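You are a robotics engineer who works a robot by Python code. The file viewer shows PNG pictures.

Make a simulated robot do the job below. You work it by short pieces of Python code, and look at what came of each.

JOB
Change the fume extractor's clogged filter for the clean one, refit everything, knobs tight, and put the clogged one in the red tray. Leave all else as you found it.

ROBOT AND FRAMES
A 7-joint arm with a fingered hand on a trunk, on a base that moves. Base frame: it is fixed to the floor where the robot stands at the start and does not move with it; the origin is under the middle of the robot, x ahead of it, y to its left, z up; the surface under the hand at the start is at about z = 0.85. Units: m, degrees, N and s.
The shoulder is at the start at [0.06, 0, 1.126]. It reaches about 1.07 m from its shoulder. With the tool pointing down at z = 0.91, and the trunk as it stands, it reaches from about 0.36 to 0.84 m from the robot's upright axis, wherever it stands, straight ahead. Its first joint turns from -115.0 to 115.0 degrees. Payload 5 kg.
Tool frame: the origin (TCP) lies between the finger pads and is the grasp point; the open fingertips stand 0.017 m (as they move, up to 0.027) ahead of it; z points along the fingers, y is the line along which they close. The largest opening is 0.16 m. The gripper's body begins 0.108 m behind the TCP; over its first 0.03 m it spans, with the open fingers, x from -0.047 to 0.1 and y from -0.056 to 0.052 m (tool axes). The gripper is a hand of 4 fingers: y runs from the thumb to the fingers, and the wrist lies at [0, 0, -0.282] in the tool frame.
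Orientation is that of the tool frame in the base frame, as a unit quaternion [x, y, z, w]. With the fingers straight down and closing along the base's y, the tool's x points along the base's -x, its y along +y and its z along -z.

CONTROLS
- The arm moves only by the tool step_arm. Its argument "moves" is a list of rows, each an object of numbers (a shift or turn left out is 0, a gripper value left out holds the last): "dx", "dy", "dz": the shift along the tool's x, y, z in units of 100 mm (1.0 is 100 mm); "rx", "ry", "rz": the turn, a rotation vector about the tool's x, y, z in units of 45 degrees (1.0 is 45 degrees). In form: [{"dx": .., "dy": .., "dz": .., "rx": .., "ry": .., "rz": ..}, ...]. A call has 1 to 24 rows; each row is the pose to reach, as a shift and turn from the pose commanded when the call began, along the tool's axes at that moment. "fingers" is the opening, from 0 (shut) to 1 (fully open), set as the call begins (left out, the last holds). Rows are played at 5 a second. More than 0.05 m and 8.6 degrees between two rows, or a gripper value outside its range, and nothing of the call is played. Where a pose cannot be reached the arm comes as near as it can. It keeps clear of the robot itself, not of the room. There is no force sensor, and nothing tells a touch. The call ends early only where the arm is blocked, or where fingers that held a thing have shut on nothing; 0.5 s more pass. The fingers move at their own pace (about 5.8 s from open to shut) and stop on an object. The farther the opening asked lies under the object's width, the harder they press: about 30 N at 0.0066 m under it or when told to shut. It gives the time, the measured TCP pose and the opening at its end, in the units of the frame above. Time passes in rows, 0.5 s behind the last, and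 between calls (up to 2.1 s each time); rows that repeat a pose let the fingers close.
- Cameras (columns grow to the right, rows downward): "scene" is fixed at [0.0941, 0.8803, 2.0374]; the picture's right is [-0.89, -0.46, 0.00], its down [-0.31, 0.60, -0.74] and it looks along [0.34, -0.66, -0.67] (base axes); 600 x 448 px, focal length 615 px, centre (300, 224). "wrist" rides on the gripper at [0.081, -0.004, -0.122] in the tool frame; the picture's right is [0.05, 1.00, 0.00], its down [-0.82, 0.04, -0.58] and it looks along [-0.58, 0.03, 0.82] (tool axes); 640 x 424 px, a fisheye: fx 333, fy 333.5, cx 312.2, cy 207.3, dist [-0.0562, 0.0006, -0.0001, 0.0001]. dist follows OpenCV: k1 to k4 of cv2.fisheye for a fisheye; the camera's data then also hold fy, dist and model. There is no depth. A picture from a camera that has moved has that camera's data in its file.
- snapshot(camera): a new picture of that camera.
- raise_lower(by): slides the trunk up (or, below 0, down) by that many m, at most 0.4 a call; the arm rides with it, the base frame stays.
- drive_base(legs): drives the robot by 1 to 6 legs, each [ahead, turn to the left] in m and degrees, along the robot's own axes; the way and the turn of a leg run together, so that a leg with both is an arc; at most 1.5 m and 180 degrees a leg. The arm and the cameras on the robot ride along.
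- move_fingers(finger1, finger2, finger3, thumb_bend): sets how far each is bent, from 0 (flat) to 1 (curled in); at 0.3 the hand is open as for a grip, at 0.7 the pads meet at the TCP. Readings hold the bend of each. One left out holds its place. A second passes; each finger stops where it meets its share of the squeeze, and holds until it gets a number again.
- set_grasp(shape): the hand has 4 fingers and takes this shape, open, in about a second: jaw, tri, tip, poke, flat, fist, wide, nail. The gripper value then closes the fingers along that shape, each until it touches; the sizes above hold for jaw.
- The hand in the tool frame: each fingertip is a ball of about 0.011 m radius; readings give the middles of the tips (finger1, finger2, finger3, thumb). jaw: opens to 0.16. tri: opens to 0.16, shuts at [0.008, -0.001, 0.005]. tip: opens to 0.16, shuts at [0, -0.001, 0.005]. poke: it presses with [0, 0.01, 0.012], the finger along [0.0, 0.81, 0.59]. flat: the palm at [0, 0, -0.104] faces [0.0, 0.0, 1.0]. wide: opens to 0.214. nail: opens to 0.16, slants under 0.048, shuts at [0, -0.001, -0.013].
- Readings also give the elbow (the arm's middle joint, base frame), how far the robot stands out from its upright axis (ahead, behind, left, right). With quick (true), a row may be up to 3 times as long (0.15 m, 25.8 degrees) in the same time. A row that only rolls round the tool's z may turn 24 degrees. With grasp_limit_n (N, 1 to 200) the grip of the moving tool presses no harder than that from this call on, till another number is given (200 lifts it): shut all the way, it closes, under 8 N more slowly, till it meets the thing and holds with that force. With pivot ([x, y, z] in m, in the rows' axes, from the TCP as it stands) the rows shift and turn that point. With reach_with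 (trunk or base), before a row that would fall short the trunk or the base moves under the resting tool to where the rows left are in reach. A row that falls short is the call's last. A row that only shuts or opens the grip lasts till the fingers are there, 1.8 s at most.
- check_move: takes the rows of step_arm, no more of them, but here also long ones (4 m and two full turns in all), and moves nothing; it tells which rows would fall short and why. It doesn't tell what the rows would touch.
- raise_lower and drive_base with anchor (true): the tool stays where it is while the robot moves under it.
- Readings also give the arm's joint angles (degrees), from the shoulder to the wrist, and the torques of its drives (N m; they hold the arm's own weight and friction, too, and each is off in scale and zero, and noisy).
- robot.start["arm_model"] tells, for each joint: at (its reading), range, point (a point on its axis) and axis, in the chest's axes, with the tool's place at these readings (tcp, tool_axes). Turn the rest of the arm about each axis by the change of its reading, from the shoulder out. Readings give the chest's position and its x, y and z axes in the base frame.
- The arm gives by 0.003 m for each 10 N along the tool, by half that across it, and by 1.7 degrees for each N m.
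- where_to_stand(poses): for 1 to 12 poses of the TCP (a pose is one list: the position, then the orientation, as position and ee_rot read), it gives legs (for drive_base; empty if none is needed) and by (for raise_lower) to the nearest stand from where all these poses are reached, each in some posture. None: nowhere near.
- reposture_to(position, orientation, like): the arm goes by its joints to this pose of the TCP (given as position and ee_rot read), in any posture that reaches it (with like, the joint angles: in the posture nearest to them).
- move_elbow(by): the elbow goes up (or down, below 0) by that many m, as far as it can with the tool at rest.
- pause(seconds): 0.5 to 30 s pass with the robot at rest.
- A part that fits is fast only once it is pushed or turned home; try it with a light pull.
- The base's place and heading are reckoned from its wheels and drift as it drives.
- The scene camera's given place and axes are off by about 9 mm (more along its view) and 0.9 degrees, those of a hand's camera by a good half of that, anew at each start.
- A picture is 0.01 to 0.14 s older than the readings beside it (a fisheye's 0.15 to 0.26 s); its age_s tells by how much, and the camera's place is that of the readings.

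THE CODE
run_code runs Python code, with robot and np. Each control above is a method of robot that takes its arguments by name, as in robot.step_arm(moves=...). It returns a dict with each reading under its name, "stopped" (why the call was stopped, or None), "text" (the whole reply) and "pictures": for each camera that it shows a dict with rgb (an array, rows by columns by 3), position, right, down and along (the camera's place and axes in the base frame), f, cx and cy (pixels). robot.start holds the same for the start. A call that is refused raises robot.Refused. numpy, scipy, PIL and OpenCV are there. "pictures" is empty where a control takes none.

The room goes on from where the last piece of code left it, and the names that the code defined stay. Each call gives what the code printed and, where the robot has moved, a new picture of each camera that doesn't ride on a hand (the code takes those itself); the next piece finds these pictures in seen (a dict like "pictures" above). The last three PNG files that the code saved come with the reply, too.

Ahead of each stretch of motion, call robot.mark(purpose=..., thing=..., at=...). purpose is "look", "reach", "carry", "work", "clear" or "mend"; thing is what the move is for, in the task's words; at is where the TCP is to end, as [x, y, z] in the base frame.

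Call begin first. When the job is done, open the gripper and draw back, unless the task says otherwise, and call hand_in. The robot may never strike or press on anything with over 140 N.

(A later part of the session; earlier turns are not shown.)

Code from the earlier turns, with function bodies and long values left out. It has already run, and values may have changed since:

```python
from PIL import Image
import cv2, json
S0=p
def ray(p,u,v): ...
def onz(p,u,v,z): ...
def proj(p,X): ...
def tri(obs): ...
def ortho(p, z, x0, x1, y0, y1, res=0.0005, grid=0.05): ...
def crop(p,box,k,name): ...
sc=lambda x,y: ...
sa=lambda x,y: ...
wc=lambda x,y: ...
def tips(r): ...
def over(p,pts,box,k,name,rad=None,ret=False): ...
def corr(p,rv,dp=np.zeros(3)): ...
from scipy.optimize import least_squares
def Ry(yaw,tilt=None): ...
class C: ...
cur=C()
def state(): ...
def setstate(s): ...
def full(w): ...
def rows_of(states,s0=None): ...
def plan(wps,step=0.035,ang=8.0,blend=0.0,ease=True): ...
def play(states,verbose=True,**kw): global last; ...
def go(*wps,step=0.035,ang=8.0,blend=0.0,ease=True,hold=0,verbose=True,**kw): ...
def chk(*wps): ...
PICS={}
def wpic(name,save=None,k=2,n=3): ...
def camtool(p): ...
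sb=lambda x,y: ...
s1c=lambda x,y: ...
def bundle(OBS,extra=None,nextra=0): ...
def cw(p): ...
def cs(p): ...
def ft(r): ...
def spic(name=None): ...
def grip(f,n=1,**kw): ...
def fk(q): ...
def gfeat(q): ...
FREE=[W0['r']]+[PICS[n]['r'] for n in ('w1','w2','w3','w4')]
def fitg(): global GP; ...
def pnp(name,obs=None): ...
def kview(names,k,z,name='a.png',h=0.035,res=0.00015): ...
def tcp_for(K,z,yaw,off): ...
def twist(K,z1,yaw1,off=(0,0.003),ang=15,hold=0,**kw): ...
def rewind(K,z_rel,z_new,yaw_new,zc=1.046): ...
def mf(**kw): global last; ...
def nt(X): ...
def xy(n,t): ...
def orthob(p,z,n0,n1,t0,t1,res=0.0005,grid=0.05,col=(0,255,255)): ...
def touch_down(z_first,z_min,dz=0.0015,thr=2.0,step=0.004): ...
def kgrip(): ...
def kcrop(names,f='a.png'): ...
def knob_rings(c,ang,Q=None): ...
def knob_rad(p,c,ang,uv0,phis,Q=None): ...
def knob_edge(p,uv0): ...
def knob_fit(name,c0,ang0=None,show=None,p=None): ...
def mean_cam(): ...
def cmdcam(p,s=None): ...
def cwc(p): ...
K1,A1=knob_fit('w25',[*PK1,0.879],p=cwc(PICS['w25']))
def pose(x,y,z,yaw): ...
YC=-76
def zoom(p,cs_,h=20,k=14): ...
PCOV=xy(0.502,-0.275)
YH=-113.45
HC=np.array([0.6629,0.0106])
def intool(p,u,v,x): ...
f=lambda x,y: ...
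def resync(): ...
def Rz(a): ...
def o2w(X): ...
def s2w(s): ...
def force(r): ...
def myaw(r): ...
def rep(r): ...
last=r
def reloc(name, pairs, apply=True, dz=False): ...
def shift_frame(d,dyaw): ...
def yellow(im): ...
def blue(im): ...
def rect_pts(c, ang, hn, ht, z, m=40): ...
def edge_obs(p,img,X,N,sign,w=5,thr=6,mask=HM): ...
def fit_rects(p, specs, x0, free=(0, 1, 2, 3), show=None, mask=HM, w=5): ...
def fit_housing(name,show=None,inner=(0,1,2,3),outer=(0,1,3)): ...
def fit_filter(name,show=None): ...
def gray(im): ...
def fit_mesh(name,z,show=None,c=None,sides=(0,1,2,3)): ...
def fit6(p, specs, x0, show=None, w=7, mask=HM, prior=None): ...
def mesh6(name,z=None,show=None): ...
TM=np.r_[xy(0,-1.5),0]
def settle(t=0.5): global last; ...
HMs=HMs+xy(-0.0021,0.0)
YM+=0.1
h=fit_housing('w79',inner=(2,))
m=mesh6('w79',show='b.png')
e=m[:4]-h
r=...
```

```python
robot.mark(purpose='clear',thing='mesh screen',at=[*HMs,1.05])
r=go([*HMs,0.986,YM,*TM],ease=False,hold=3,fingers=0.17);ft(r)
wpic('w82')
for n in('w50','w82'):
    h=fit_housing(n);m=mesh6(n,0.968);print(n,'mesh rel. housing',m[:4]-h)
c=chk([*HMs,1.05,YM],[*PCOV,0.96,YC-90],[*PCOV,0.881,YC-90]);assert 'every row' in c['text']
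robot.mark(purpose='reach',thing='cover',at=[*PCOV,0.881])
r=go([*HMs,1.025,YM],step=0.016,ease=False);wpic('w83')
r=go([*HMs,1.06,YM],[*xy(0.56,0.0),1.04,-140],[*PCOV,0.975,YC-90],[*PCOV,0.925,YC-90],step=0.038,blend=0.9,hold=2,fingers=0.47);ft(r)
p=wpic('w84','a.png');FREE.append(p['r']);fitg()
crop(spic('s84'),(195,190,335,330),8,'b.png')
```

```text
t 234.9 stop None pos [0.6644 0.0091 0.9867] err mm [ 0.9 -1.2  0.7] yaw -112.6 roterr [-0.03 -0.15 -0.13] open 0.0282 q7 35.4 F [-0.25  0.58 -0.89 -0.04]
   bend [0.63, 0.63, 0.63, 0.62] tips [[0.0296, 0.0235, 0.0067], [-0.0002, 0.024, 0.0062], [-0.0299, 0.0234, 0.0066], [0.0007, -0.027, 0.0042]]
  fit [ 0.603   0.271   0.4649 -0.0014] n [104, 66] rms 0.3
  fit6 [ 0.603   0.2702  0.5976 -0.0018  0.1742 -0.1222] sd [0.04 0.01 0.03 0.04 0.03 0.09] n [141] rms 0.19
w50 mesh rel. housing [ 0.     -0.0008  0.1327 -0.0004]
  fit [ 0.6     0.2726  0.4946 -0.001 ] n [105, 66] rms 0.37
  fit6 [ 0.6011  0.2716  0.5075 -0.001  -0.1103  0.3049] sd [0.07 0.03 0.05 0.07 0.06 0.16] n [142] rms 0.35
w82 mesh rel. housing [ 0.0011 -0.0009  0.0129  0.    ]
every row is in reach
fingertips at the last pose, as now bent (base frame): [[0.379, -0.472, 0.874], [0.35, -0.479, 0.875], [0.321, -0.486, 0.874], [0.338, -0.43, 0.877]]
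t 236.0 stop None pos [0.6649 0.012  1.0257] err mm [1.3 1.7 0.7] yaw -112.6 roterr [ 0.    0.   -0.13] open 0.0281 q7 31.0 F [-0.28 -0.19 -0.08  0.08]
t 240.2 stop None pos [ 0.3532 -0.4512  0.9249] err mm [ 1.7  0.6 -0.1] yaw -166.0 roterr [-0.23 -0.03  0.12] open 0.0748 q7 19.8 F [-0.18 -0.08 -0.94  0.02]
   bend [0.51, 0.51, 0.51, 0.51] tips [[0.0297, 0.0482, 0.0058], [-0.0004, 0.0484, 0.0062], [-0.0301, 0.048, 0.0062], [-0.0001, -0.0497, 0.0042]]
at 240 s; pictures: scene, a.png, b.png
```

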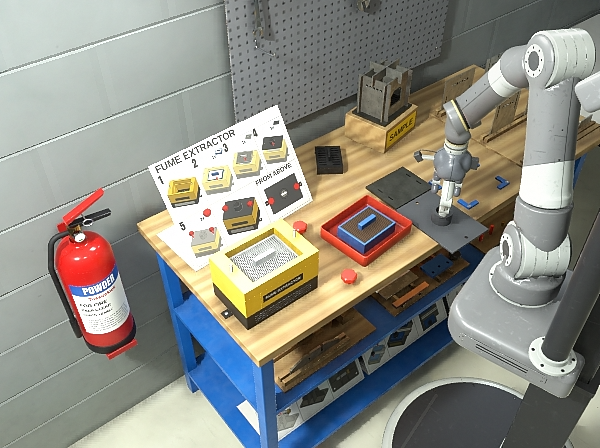

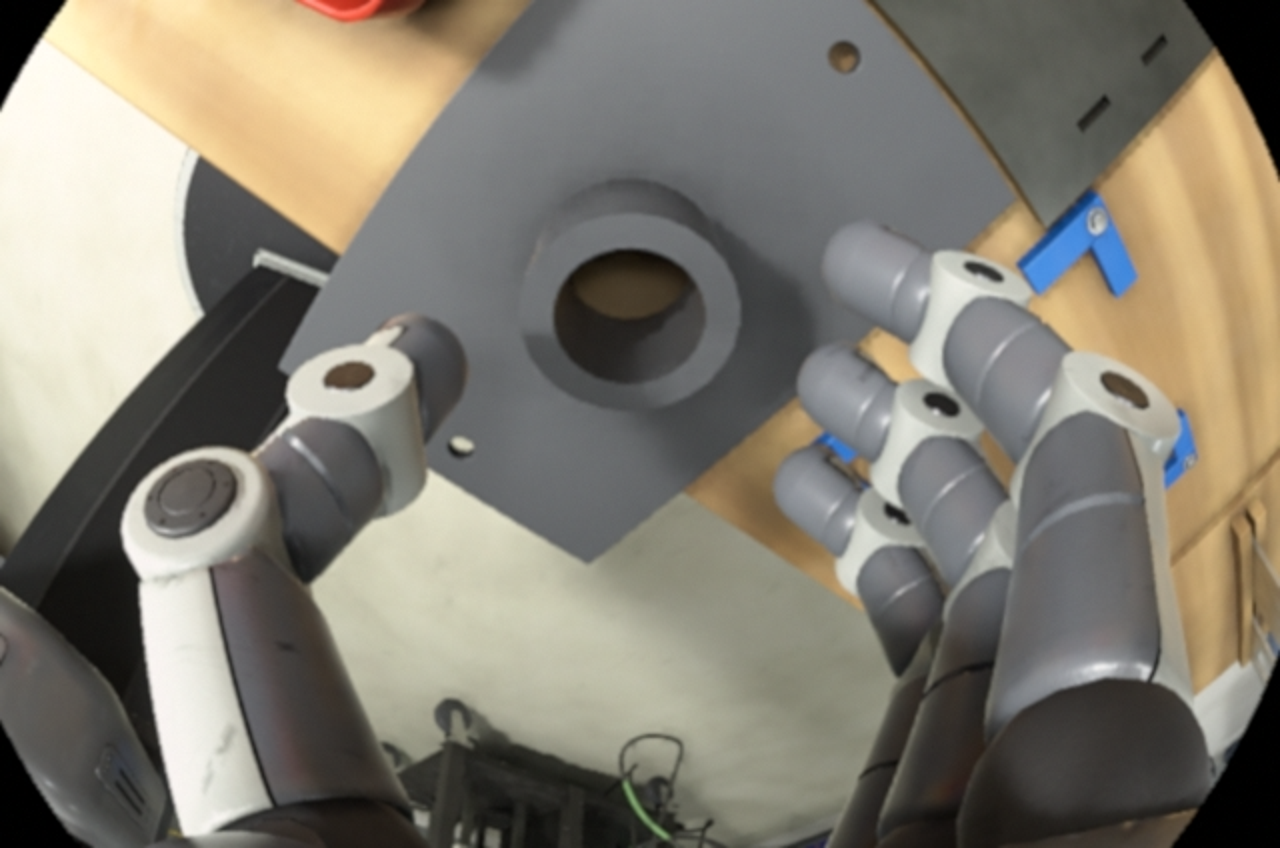

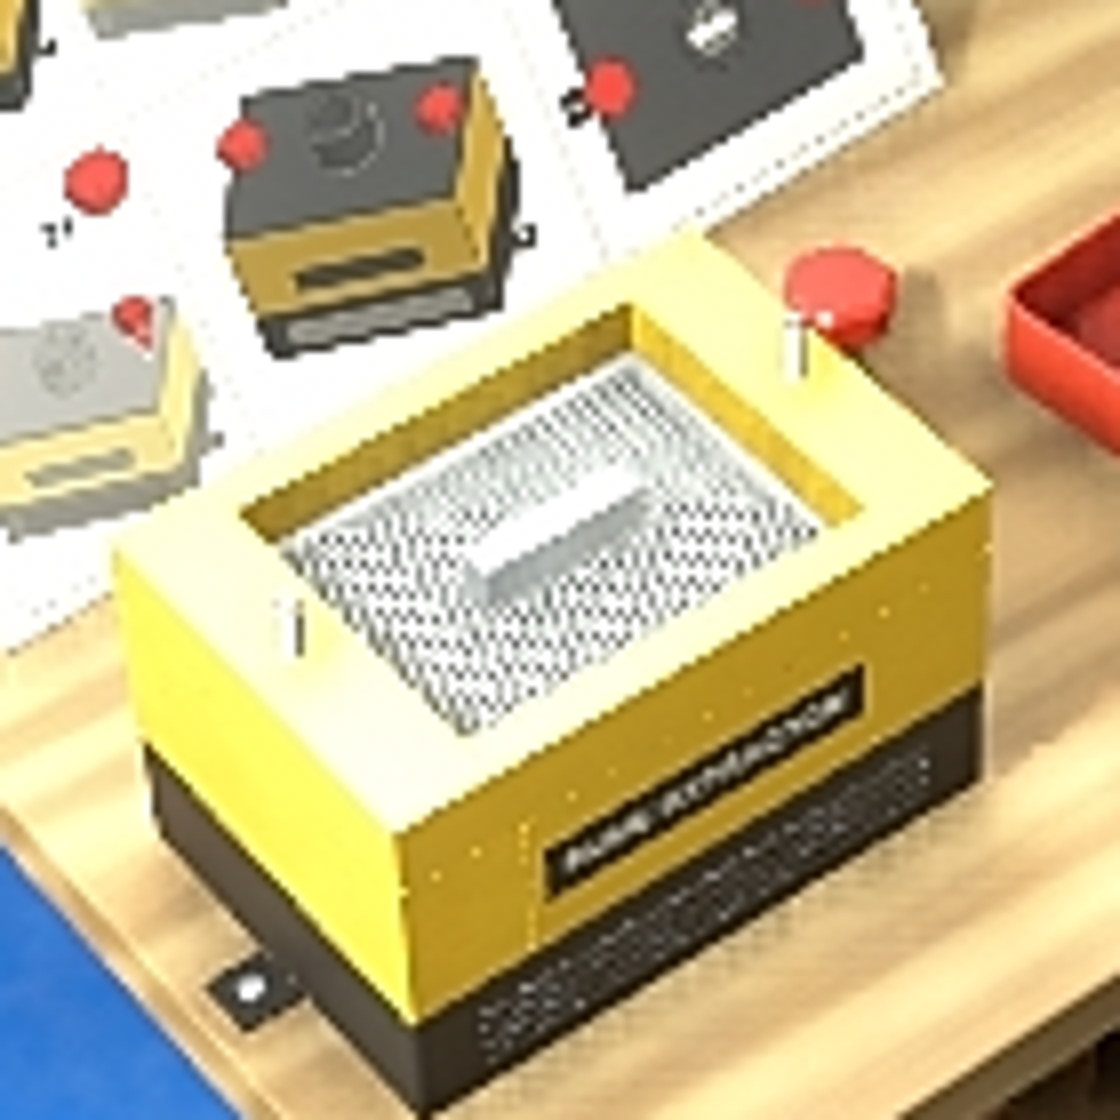

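```python
def holes(name,a,b,z):
    p=cwc(PICS[name]);A=onz(p,*wc(*a),z);B_=onz(p,*wc(*b),z);s=PICS[name]['cmd'];c=(A+B_)/2
    ang=np.degrees(np.arctan2(*(A-B_)[1::-1]));rel=Ry(s[3]).inv().apply(c-s[:3])
    print(name,'centre',c,'ang',round(ang,2),'len',round(np.linalg.norm(A-B_),4),'in tool',rel,'ang-yaw',round(ang-s[3],2));return c,ang,rel
c0,a0,rel0=holes('w45',(900,65),(436,527),1.052-0.025)
holes('w48',(906,67),(435,530),0.8565)
c1,a1,rel1=holes('w84',(844,57),(460,447),0.8565)
yaw=a1-(a0-YC);G=c1-Ry(yaw).apply(rel0);print(G,yaw,PCOV)
assert np.linalg.norm(G[:2]-PCOV)<0.006
r=go([*G[:2],0.91,yaw],[*G[:2],0.8812,yaw],step=0.013,blend=0.5);ft(r)
assert np.linalg.norm(force(r)[:3])<3
r=grip(0.0);p=wpic('w85','a.png')
Image.fromarray(((PICS['w85']['rgb'].astype(int)+PICS['w46']['rgb'])//2).astype(np.uint8)).resize((1280,848),Image.BICUBIC).save('b.png')
```

```text
w45 centre [0.6608 0.0095 1.027 ] ang 66.68 len 0.1899 in tool [-0.0006 -0.0028  0.025 ] ang-yaw 142.68
w48 centre [ 0.3509 -0.4494  0.8565] ang -23.58 len 0.1891 in tool [-0.0001 -0.0024  0.0225] ang-yaw 142.42
w84 centre [ 0.3488 -0.4493  0.8565] ang -23.74 len 0.1893 in tool [-0.002  -0.003   0.0685] ang-yaw 142.26
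[ 0.3501 -0.4519  0.8815] -166.42090498161048 [ 0.3515 -0.4518]
t 241.6 stop None pos [ 0.3516 -0.4523  0.8797] err mm [ 1.5 -0.4 -1.5] yaw -166.4 roterr [-0.11 -0.01  0.09] open 0.0748 q7 23.8 F [-0.21 -0.15 -1.88 -0.03]
   bend [0.51, 0.51, 0.51, 0.51] tips [[0.0297, 0.0482, 0.0058], [-0.0004, 0.0484, 0.0062], [-0.0301, 0.048, 0.0062], [-0.0001, -0.0497, 0.0042]]
t 244.8 stop None pos [ 0.3505 -0.4536  0.8808] err mm [ 0.4 -1.7 -0.4] yaw -166.4 roterr [-0.21 -0.14  0.2 ] open 0.0416 q7 24.0 F [-0.14  0.49  2.53 -0.06]
   bend [0.65, 0.58, 0.68, 0.56] tips [[0.0298, 0.0223, 0.0058], [0.0001, 0.0355, 0.0066], [-0.0291, 0.0159, 0.0062], [0.0003, -0.0394, 0.0028]]
at 245 s; pictures: scene, a.png, b.png
```

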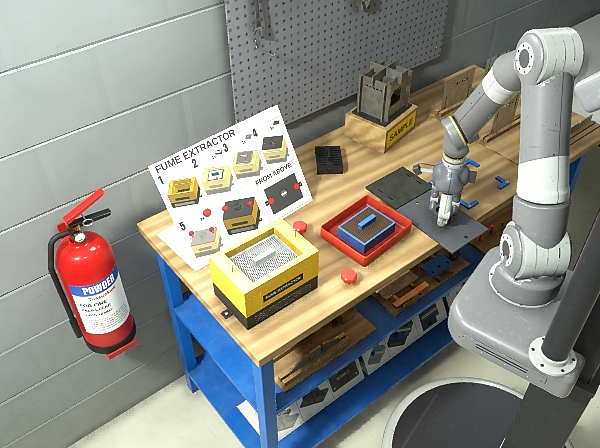

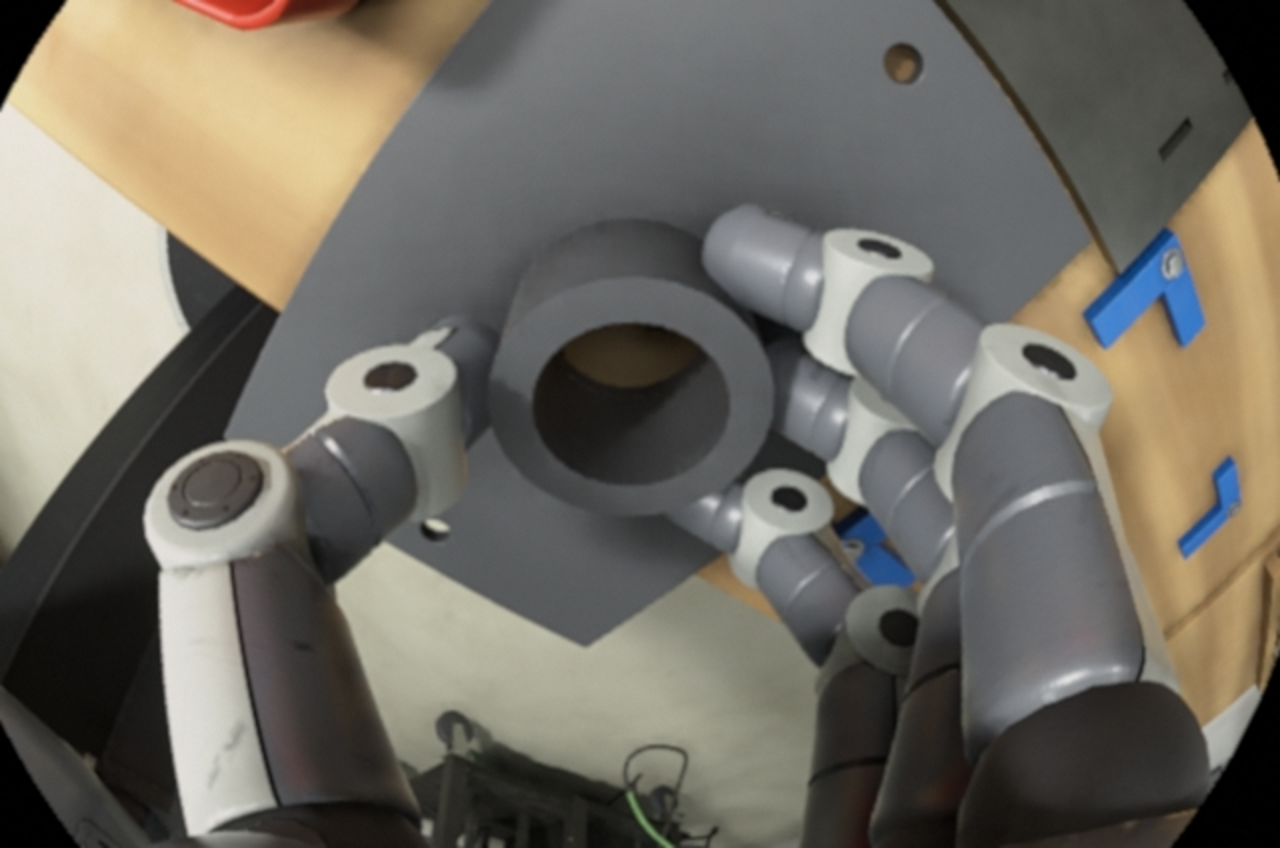

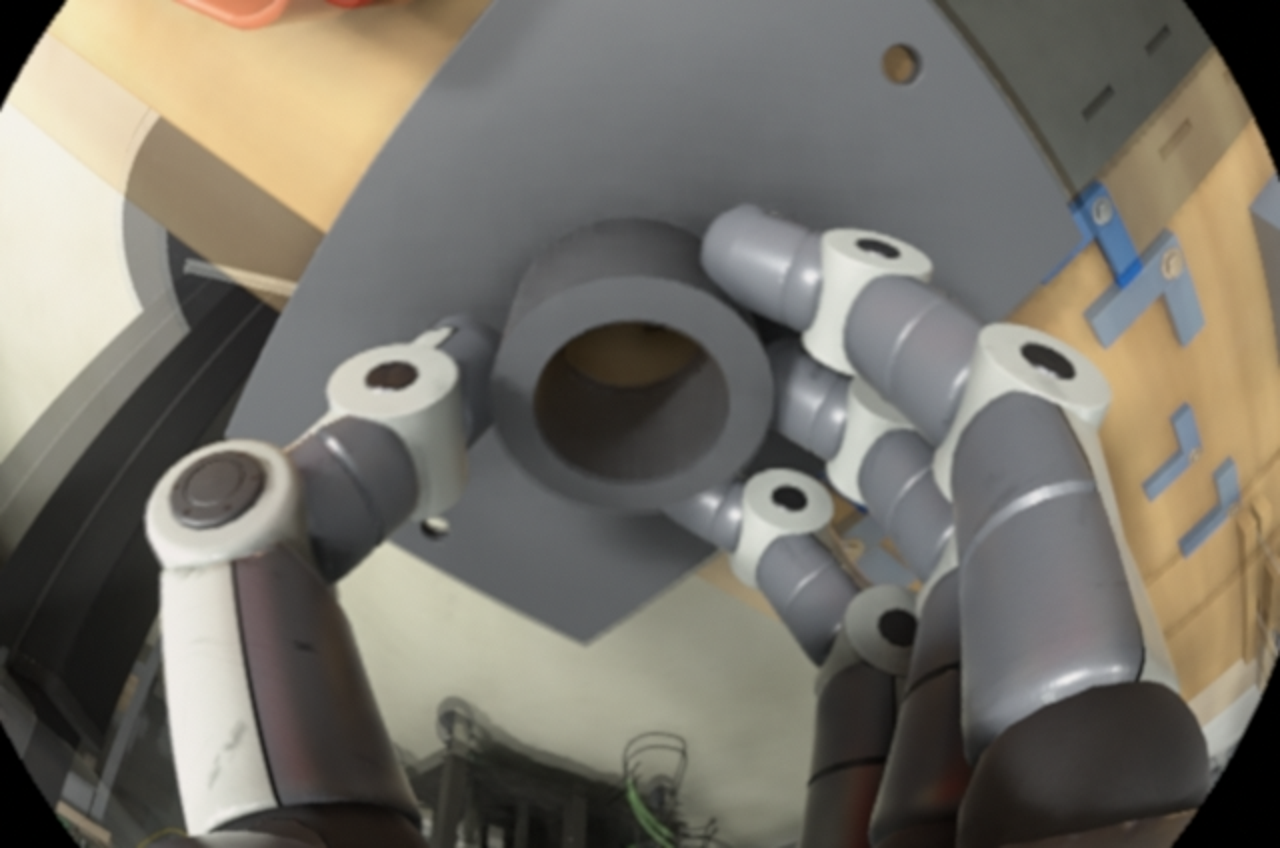

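```python
HCV=PICS['w45']['cmd'][:2].copy();print(HCV)
robot.mark(purpose='carry',thing='cover',at=[*HCV,1.017])
y0=cur.yaw
r=go([*G[:2],0.905,y0],step=0.009,ease=False)
r=go([*G[:2],0.99,y0],[*xy(0.56,0.0),1.07,YC-44],[*HCV,1.072,YC],[*HCV,1.05,YC],step=0.032,ang=8,blend=1.0,hold=4);ft(r)
p=wpic('w86','a.png')
Image.fromarray(((PICS['w86']['rgb'].astype(int)+PICS['w45']['rgb'])//2).astype(np.uint8)).resize((1280,848),Image.BICUBIC).save('b.png')
Image.fromarray(np.vstack([np.hstack([zoom(PICS[n],[c_],20,10) for n in('w43','w45','w86')]) for c_ in((450,33),(218,264))])).save('c.png')
```

```text
[0.6634 0.0108]
t 245.7 stop None pos [ 0.3486 -0.4521  0.9057] err mm [-1.5 -0.2  0.7] yaw -166.4 roterr [-0.1  -0.13  0.09] open 0.0415 q7 21.3 F [-0.21  0.02  2.33  0.08]
t 250.8 stop None pos [0.6638 0.0101 1.0486] err mm [ 0.3 -0.7 -1.4] yaw -76.0 roterr [-0.1  -0.5   0.06] open 0.0414 q7 -6.1 F [-0.2   0.35  2.83 -0.03]
t 251.7 stop None pos [0.6633 0.01   1.0488] err mm [-0.2 -0.8 -1.2] yaw -76.0 roterr [-0.25  0.05  0.13] open 0.0414 q7 -6.5 F [ 0.07 -0.16  2.48  0.02]
   bend [0.65, 0.58, 0.68, 0.56] tips [[0.0298, 0.0223, 0.0058], [0.0001, 0.0355, 0.0066], [-0.0291, 0.0159, 0.0062], [0.0003, -0.0394, 0.0028]]
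at 252 s; pictures: scene, a.png, b.png, c.png
```

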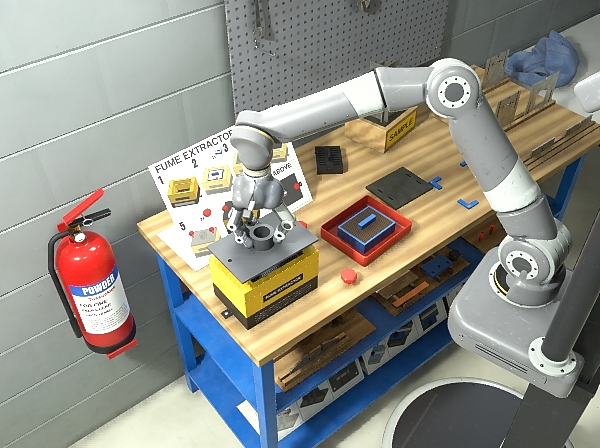

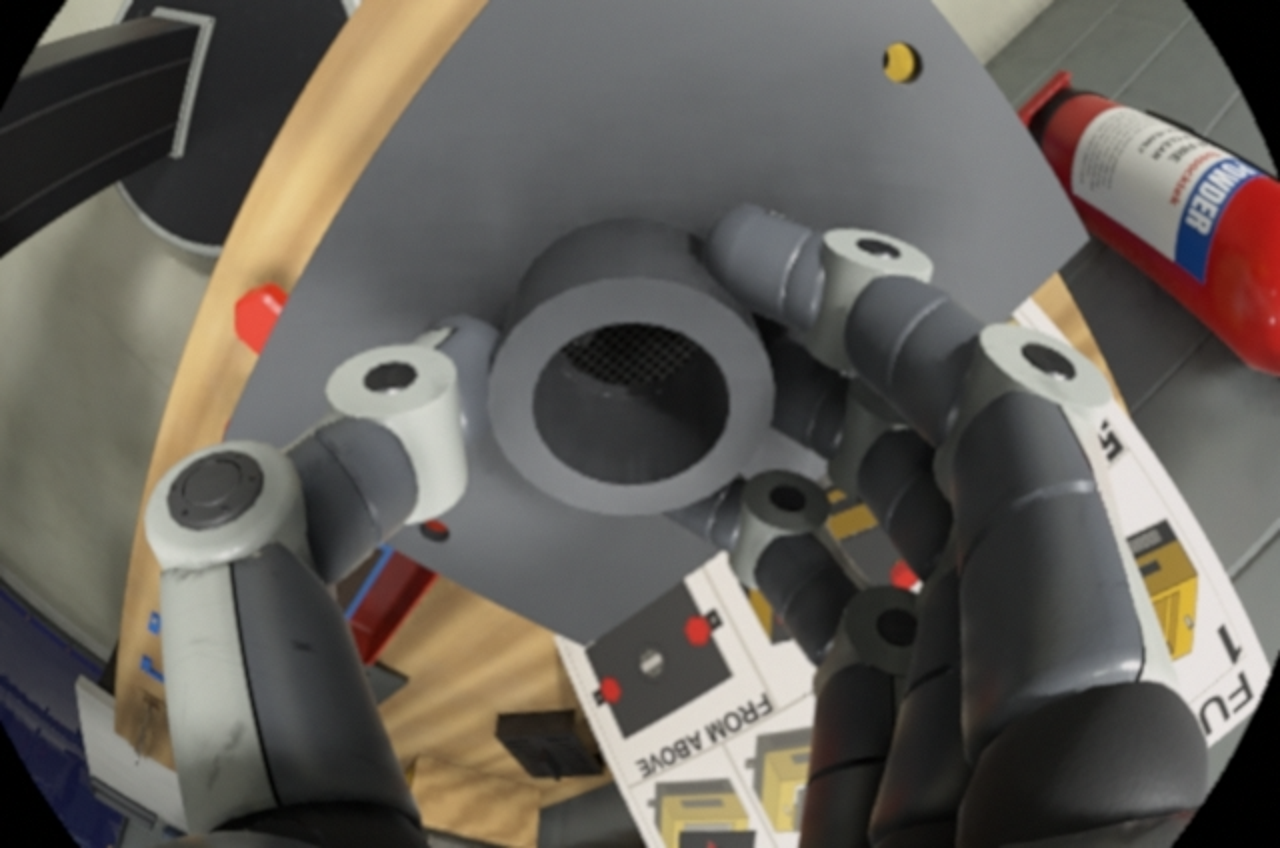

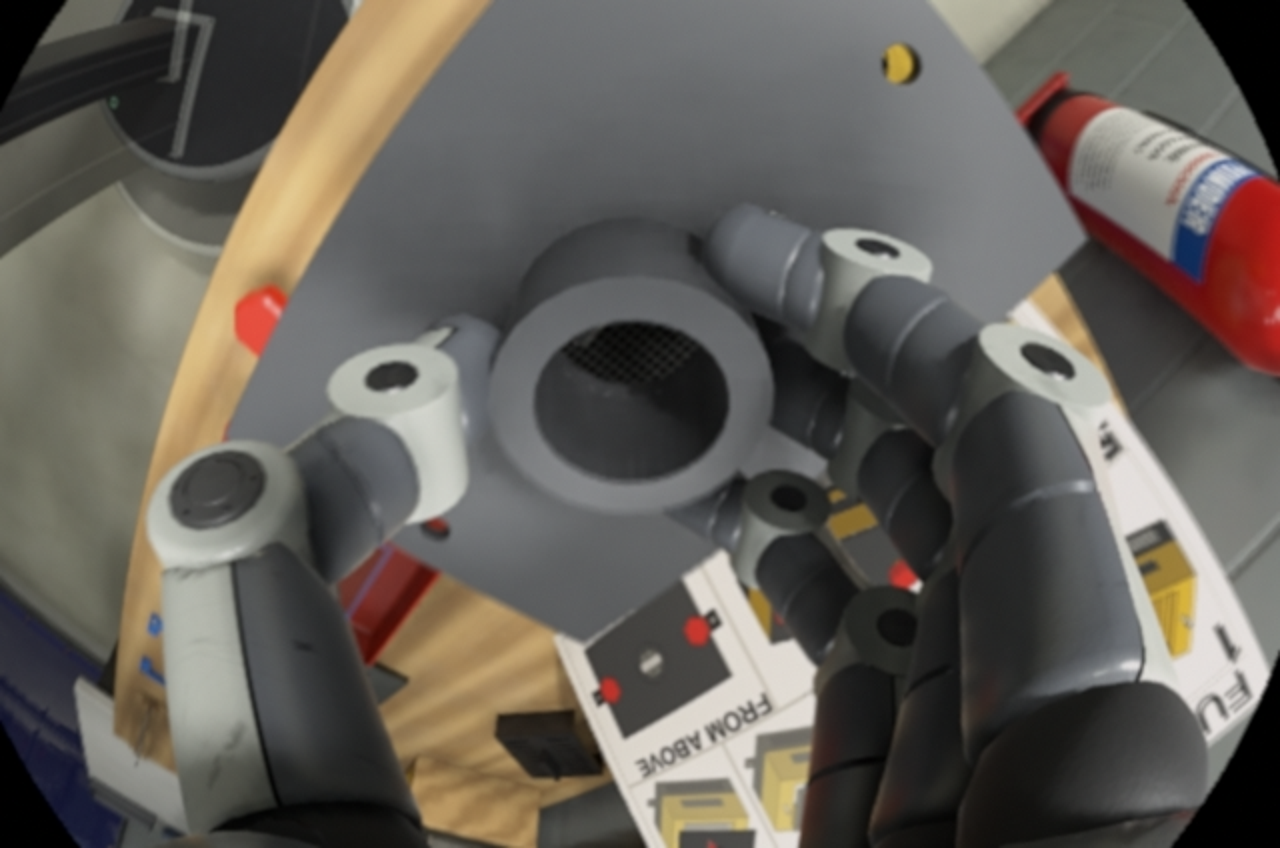

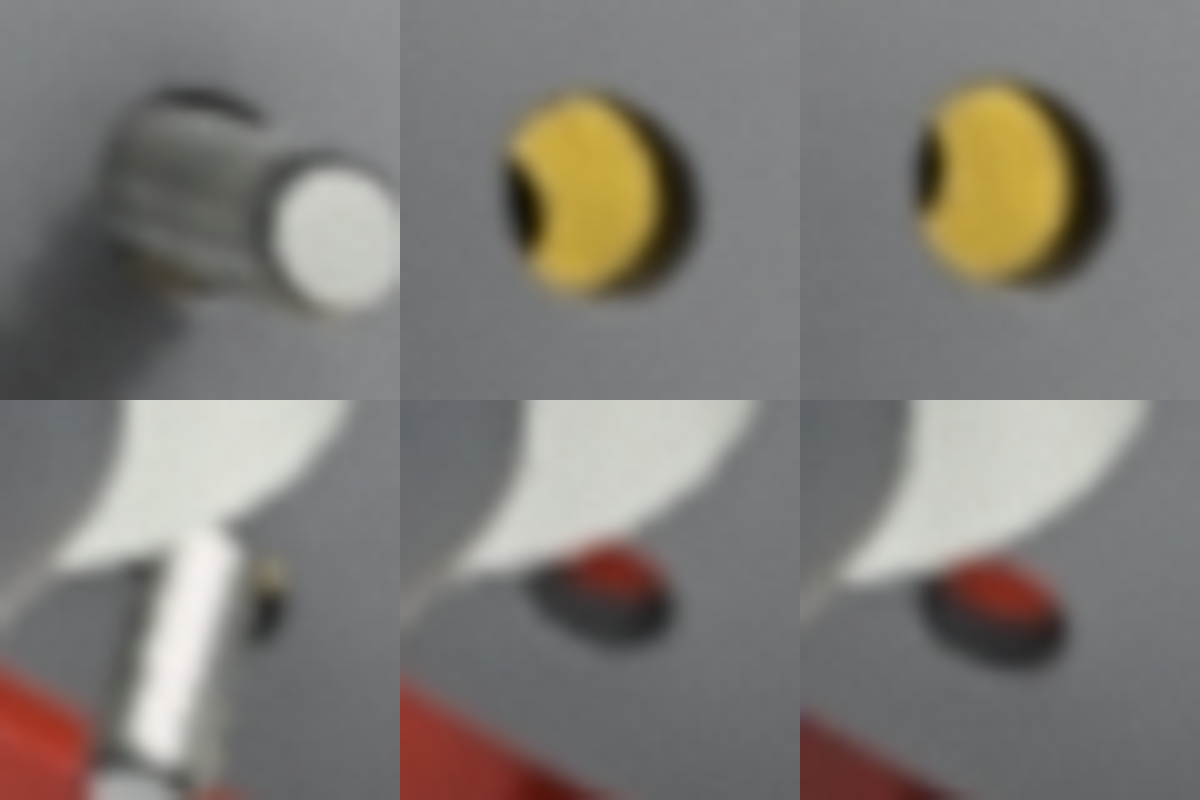

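```python
r=go([*HCV,1.041,YC],step=0.004,ease=False,hold=2)
p=wpic('w87')
def zoomg(p,c_,h=16,k=20,g=0.55):
    im=zoom(p,[c_],h,k).astype(float)/255; return (im**g*255).astype(np.uint8)
Image.fromarray(np.hstack([zoomg(p,c_) for c_ in((450,31),(218,264))])).save('c.png')
crop(spic(),(205,200,325,310),10,'a.png')
```

```text
t 252.7 stop None pos [0.6646 0.0103 1.0402] err mm [ 1.1 -0.5 -0.8] yaw -76.0 roterr [-0.32 -0.04  0.13] open 0.0414 q7 -5.7 F [ 0.17  0.58  2.68 -0.04]
at 253 s; pictures: scene, c.png, a.png
```

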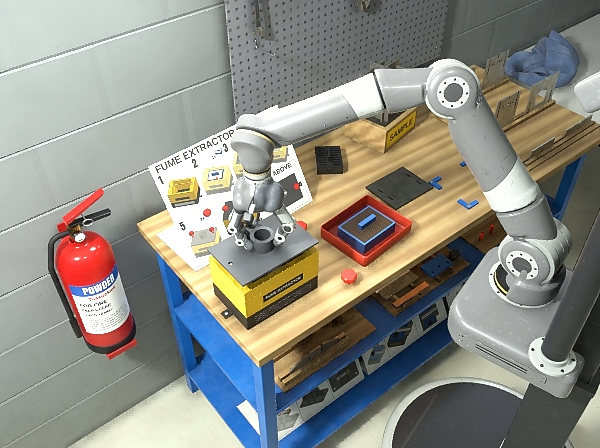

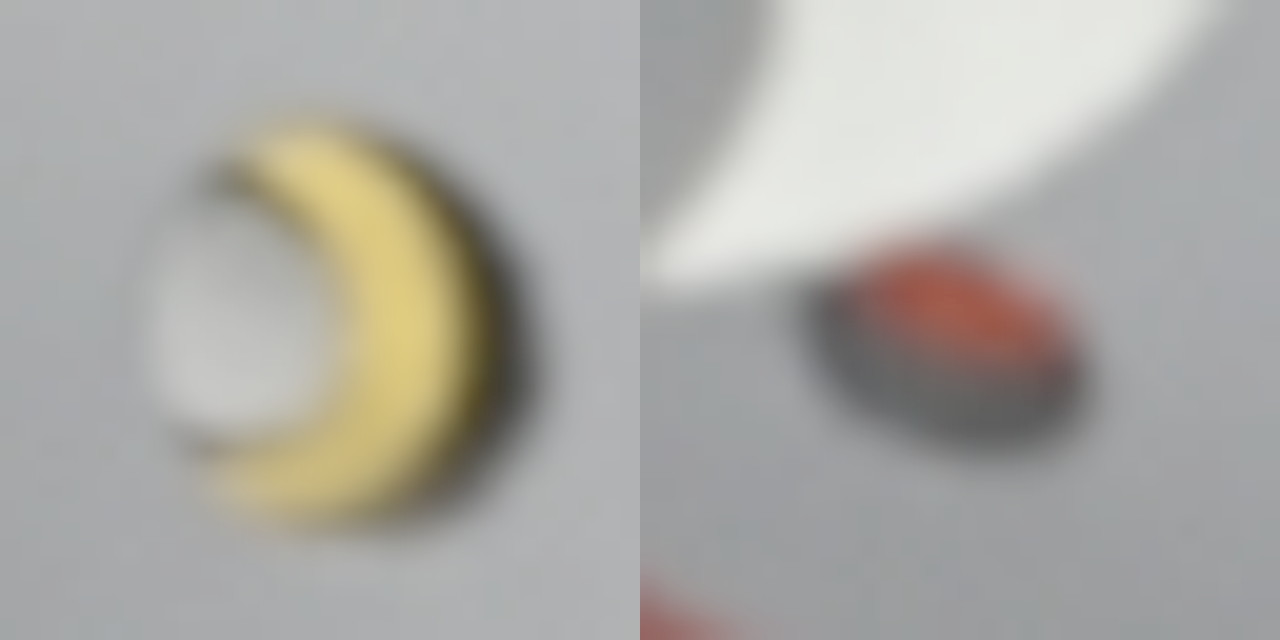

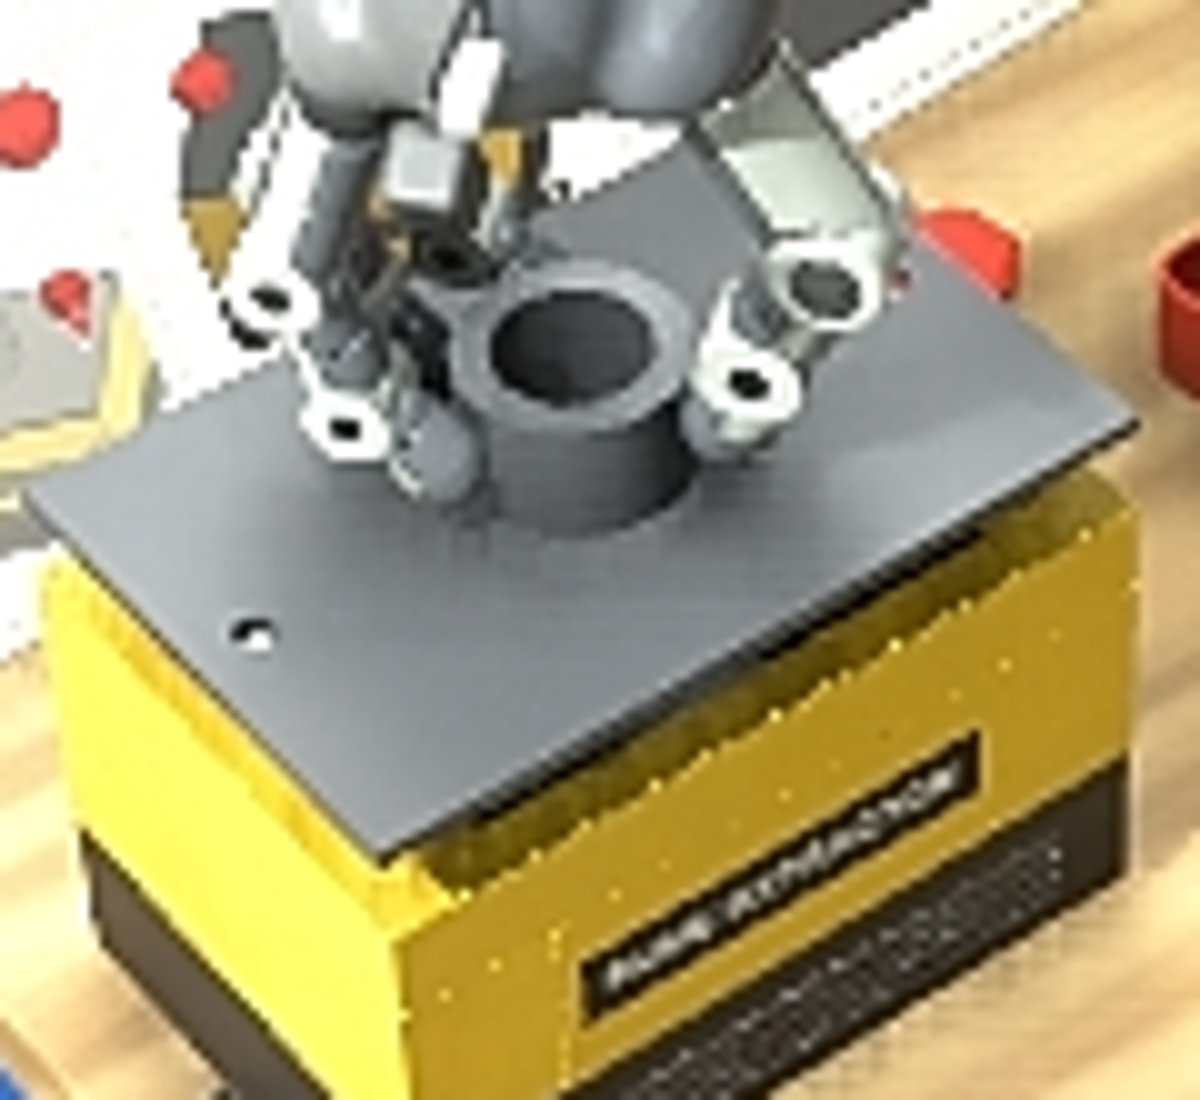

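```python
p=cwc(PICS['w87'])
st=onz(p,443.75,30.25,1.012);hl=onz(p,450.25,30.6,1.0175);hr=onz(p,202+305/20-.5,248+345/20-.5,1.0175);print(st,hl,hr,'stud-hole',(st-hl)[:2]*1000,np.linalg.norm(hl-hr))
q=cwc(PICS['w43']);sl=onz(q,430+33.5-.5,13+23.7-.5,1.012);sr=onz(q,*wc(425,569),1.012);print('studs in w43',sl,sr,np.linalg.norm(sl-sr))
print('ang studs',np.degrees(np.arctan2(*(sl-sr)[1::-1])),'ang holes',np.degrees(np.arctan2(*(hl-hr)[1::-1])))
# relative camera turn from the static background
def relrot(a,b,boxes):
    A=cv2.cvtColor(PICS[a]['rgb'],cv2.COLOR_RGB2GRAY);B_=cv2.cvtColor(PICS[b]['rgb'],cv2.COLOR_RGB2GRAY);pa,pb=cwc(PICS[a]),cwc(PICS[b]);X=[];U=[]
    for box,z in boxes:
        m=np.zeros_like(A);m[box[1]//2:box[3]//2,box[0]//2:box[2]//2]=255
        f0=cv2.goodFeaturesToTrack(A,8,0.05,4,mask=m)
        if f0 is None: continue
        Xs=np.array([z(pa,*u) if callable(z) else onz(pa,*u,z) for u in f0[:,0]]);g=proj(pb,Xs).astype(np.float32)[:,None]
        f1,ok,_=cv2.calcOpticalFlowPyrLK(A,B_,f0,g.copy(),winSize=(9,9),maxLevel=0,flags=cv2.OPTFLOW_USE_INITIAL_FLOW)
        X+=list(Xs[ok[:,0]>0]);U+=list(f1[ok[:,0]>0,0])
    X=np.array(X);U=np.array(U);s0=PICS[b]['cmd']
    f=lambda x:np.r_[(proj(cw(cmdcam(PICS[b],s0+np.r_[x[:3]/1000,x[3],x[4],x[5],0])),X)-U).ravel(),x[:3]/3]
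    s=least_squares(f,np.zeros(6),loss='cauchy',f_scale=0.4);print(a,b,len(X),'true-cmd: mm,yaw,tilt',s.x,'med',np.median(np.abs(s.fun)));return s.x
def oncard(p,u,v):
    o,d=ray(p,u,v);a=np.r_[xy(0.80,-0.042),0.853];b=np.r_[xy(0.771,0.378),0.853];e=(b-a)/np.linalg.norm(b-a);h=np.array([e[1],-e[0],0]);up=h*np.sin(np.radians(LEAN))+np.array([0,0,np.cos(np.radians(LEAN))]);n=np.cross(e,up)
    return o+d*((a-o)@n)/(d@n)
X_,e_=tri([(cs(S0),*sa(385,613)),(cwc(PICS['w61']),*wc(1179,310))]);print('card point',nt(X_),X_[2],e_)
n_=nt(X_);LEAN=np.degrees(np.arctan2(n_[0]-np.interp(n_[1],[-0.042,0.378],[0.80,0.771]),X_[2]-0.853));print(LEAN)
BX=[((600,640,780,830),oncard),((1150,530,1250,720),oncard),((1080,110,1250,270),0.55),((480,700,600,790),0.87),((130,610,170,690),0.857),((350,650,420,710),0.856),((228,282,272,345),0.875)]
relrot('w45','w87',BX);relrot('w44','w87',BX);relrot('w43','w44',BX)
```

```text
[0.697  0.0965 1.012 ] [0.6979 0.0975 1.0175] [ 0.6231 -0.0779  1.0175] stud-hole [-0.8743 -0.9217] 0.19061558146276336
studs in w43 [0.6973 0.0964 1.012 ] [ 0.6235 -0.0783  1.012 ] 0.18963189179880857
ang studs 67.1045557209354 ang holes 66.89228583884928
card point [0.8422 0.2869] 0.96419494081288 [0.0008, 0.0008]
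30.280487417687453
w45 w87 47 true-cmd: mm,yaw,tilt [ 1.6471 -2.6797  2.0533 -0.0706 -0.1711  0.5387] med 0.23363639562600724
w44 w87 47 true-cmd: mm,yaw,tilt [ 1.6444 -0.5715 -0.3165 -0.2448 -0.3543  0.1405] med 0.3528330928134551
w43 w44 44 true-cmd: mm,yaw,tilt [-1.2189  0.625  -1.2821  0.0324 -0.0884 -0.1744] med 0.2608563605137988
at 253 s; pictures: none, as the robot has not moved
```

```python
HCV2=HCV+np.array([-0.0004,-0.0010]);YC2=YC+0.3
r=go([*HCV2,1.0405,YC2],[*HCV2,1.032,YC2],step=0.002,ang=1,ease=False,hold=1)
p=wpic('w88')
if force(r)[2]>-0.5:
    print(touch_down(1.0165,1.012,thr=3,step=0.005))
    p=wpic('w89')
Image.fromarray(p['rgb']).resize((1280,848),Image.BICUBIC).save('b.png')
crop(spic(),(205,200,325,310),10,'a.png')
```

```text
t 254.2 stop None pos [0.6635 0.0104 1.0327] err mm [0.4 0.6 0.7] yaw -75.7 roterr [-0.32 -0.04 -0.08] open 0.0414 q7 -4.9 F [-0.1   0.6   1.64 -0.01]
t 255.6 stop None pos [0.6634 0.0085 1.0175] err mm [ 0.4 -1.3  1. ] yaw -75.7 roterr [-0.16 -0.02 -0.24] open 0.0417 q7 -3.7 F [-0.16  0.23  1.71  0.03]
t 256.1 stop None pos [0.6638 0.0087 1.017 ] err mm [ 0.8 -1.1  2. ] yaw -75.7 roterr [-0.23 -0.11 -0.24] open 0.0417 q7 -3.6 F [-0.46 -0.03  1.14 -0.03]
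t 256.6 stop None pos [0.6639 0.0104 1.0155] err mm [0.8 0.6 2. ] yaw -75.7 roterr [-0.05 -0.25 -0.33] open 0.0417 q7 -3.5 F [ 0.23  0.71 -2.95 -0.05]
True
at 257 s; pictures: scene, b.png, a.png
```

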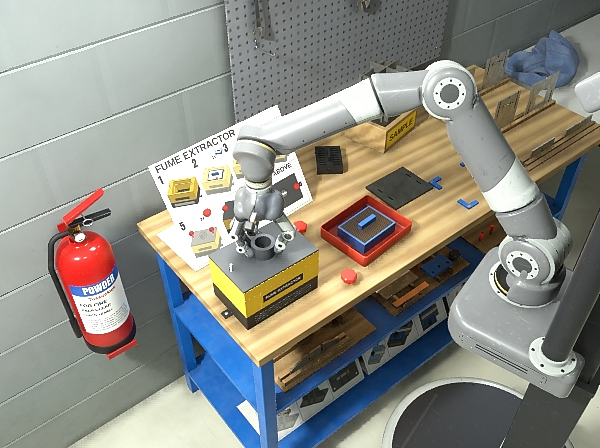

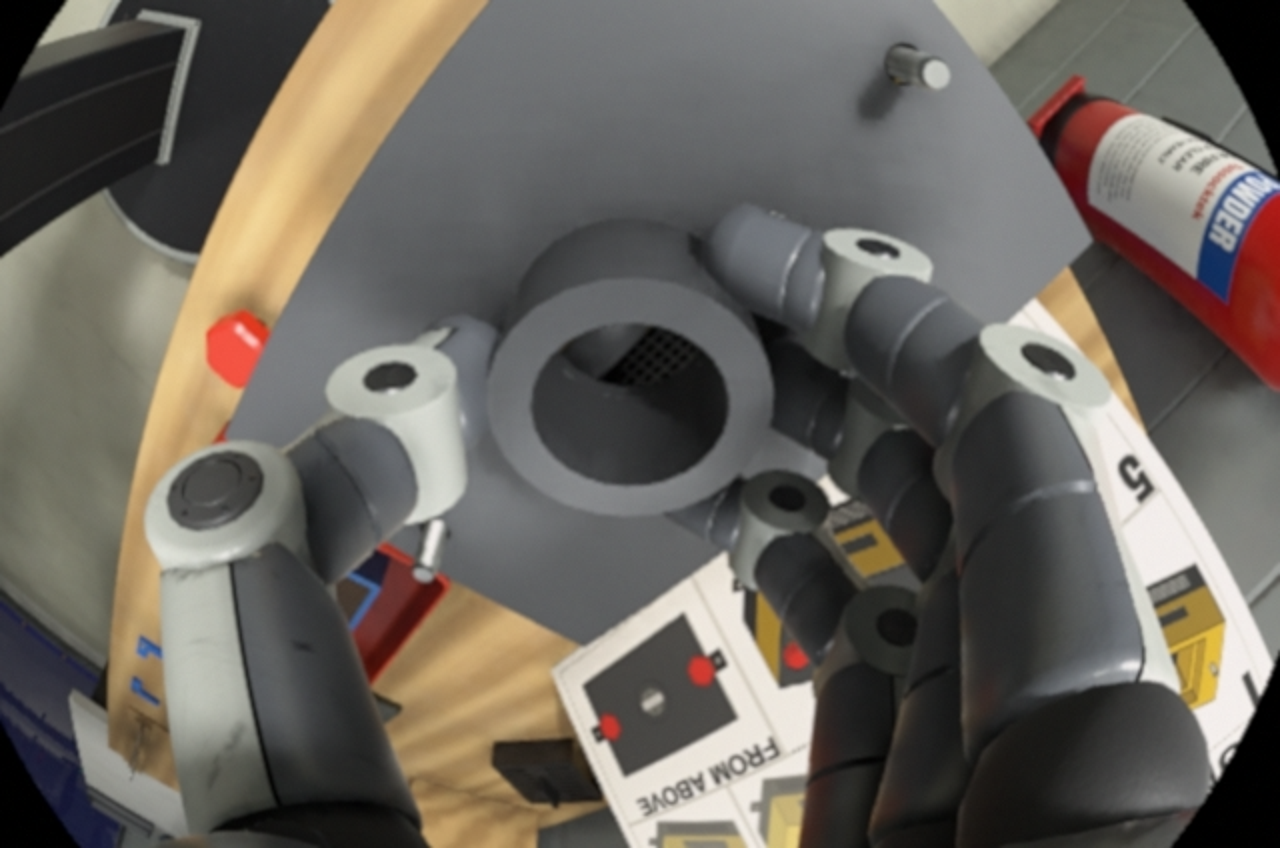

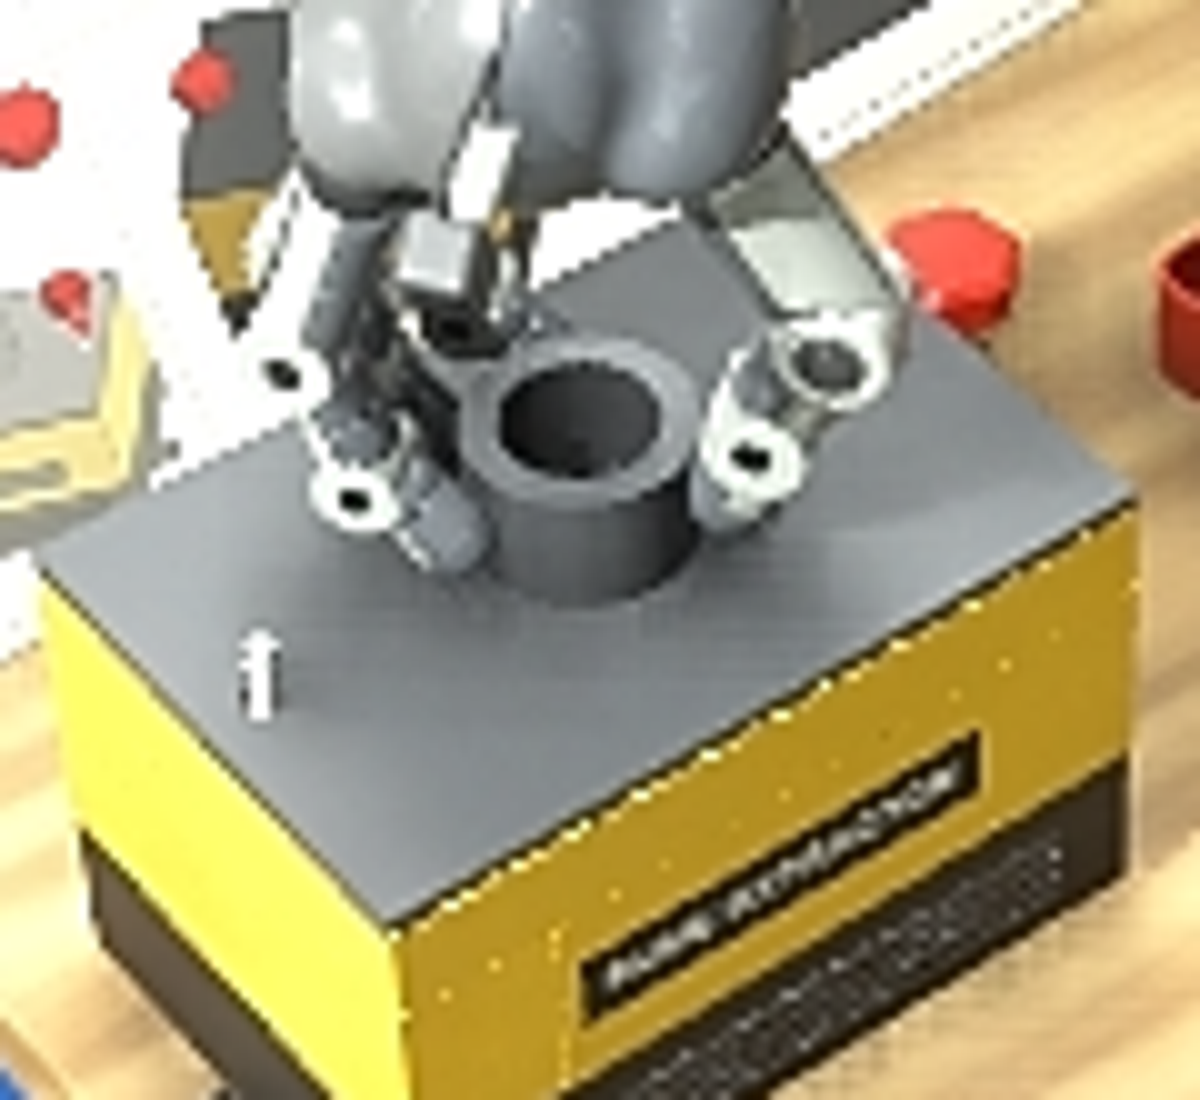

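```python
robot.mark(purpose='clear',thing='cover',at=[*HCV2,1.06])
r=go([*HCV2,1.016,YC2],ease=False,hold=4,fingers=0.46);ft(r)
p=wpic('w90','b.png');FREE.append(p['r']);fitg()
assert r['opening']>0.066
Y1=46.0;G1=K1[:2]
c=chk([*HCV2,1.065,YC2],[*G1,1.05,Y1],[*G1,0.879,Y1]);assert 'every row' in c['text']
r=go([*HCV2,1.058,YC2],step=0.016,ease=False)
robot.mark(purpose='reach',thing='right knob',at=[*G1,0.879])
r=go([*(HCV2*.7+G1*.3),1.08,-35],[*G1,1.06,Y1],[*G1,0.915,Y1],step=0.03,ang=15,blend=0.8,quick=True,fingers=0.34,hold=1);ft(r)
p=wpic('w91','a.png');FREE.append(p['r']);fitg()
c1,a1=knob_fit('w91',[*G1,0.880],p=cwc(p),show='c.png')
```

```text
t 257.8 stop None pos [0.663  0.0086 1.0155] err mm [-0.  -1.2 -0.5] yaw -75.7 roterr [-0.16 -0.02 -0.24] open 0.0754 q7 -3.7 F [-0.04 -0.2  -0.4  -0.  ]
   bend [0.52, 0.51, 0.52, 0.5] tips [[0.0298, 0.0473, 0.0056], [-0.0004, 0.0473, 0.0063], [-0.0295, 0.0457, 0.0056], [0.0, -0.052, 0.0043]]
every row is in reach
fingertips at the last pose, as now bent (base frame): [[0.632, -0.216, 0.873], [0.653, -0.194, 0.873], [0.675, -0.174, 0.873], [0.724, -0.265, 0.875]]
t 258.9 stop None pos [0.6648 0.0094 1.0571] err mm [ 1.7 -0.4 -0.9] yaw -75.7 roterr [-0.16 -0.02 -0.24] open 0.0739 q7 -7.7 F [-0.36  0.13 -0.04  0.01]
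t 262.1 stop None pos [ 0.6913 -0.2214  0.9163] err mm [ 0.1 -0.9  1.3] yaw 46.0 roterr [-0.11 -0.05 -0.04] open 0.0536 q7 -134.3 F [-0.3   0.26 -0.13  0.04]
   bend [0.57, 0.56, 0.56, 0.57] tips [[0.0301, 0.0375, 0.0066], [0.0006, 0.038, 0.0065], [-0.03, 0.038, 0.0059], [0.0013, -0.0399, 0.0038]]
w91 centre [ 0.6893 -0.2212  0.88  ] lobe ang 47.8 rel. hand 1.8 dr px 0.41 med res 0.45 in tool mm [ 1.8  0.9 35. ]
at 262 s; pictures: scene, b.png, a.png, c.png
```

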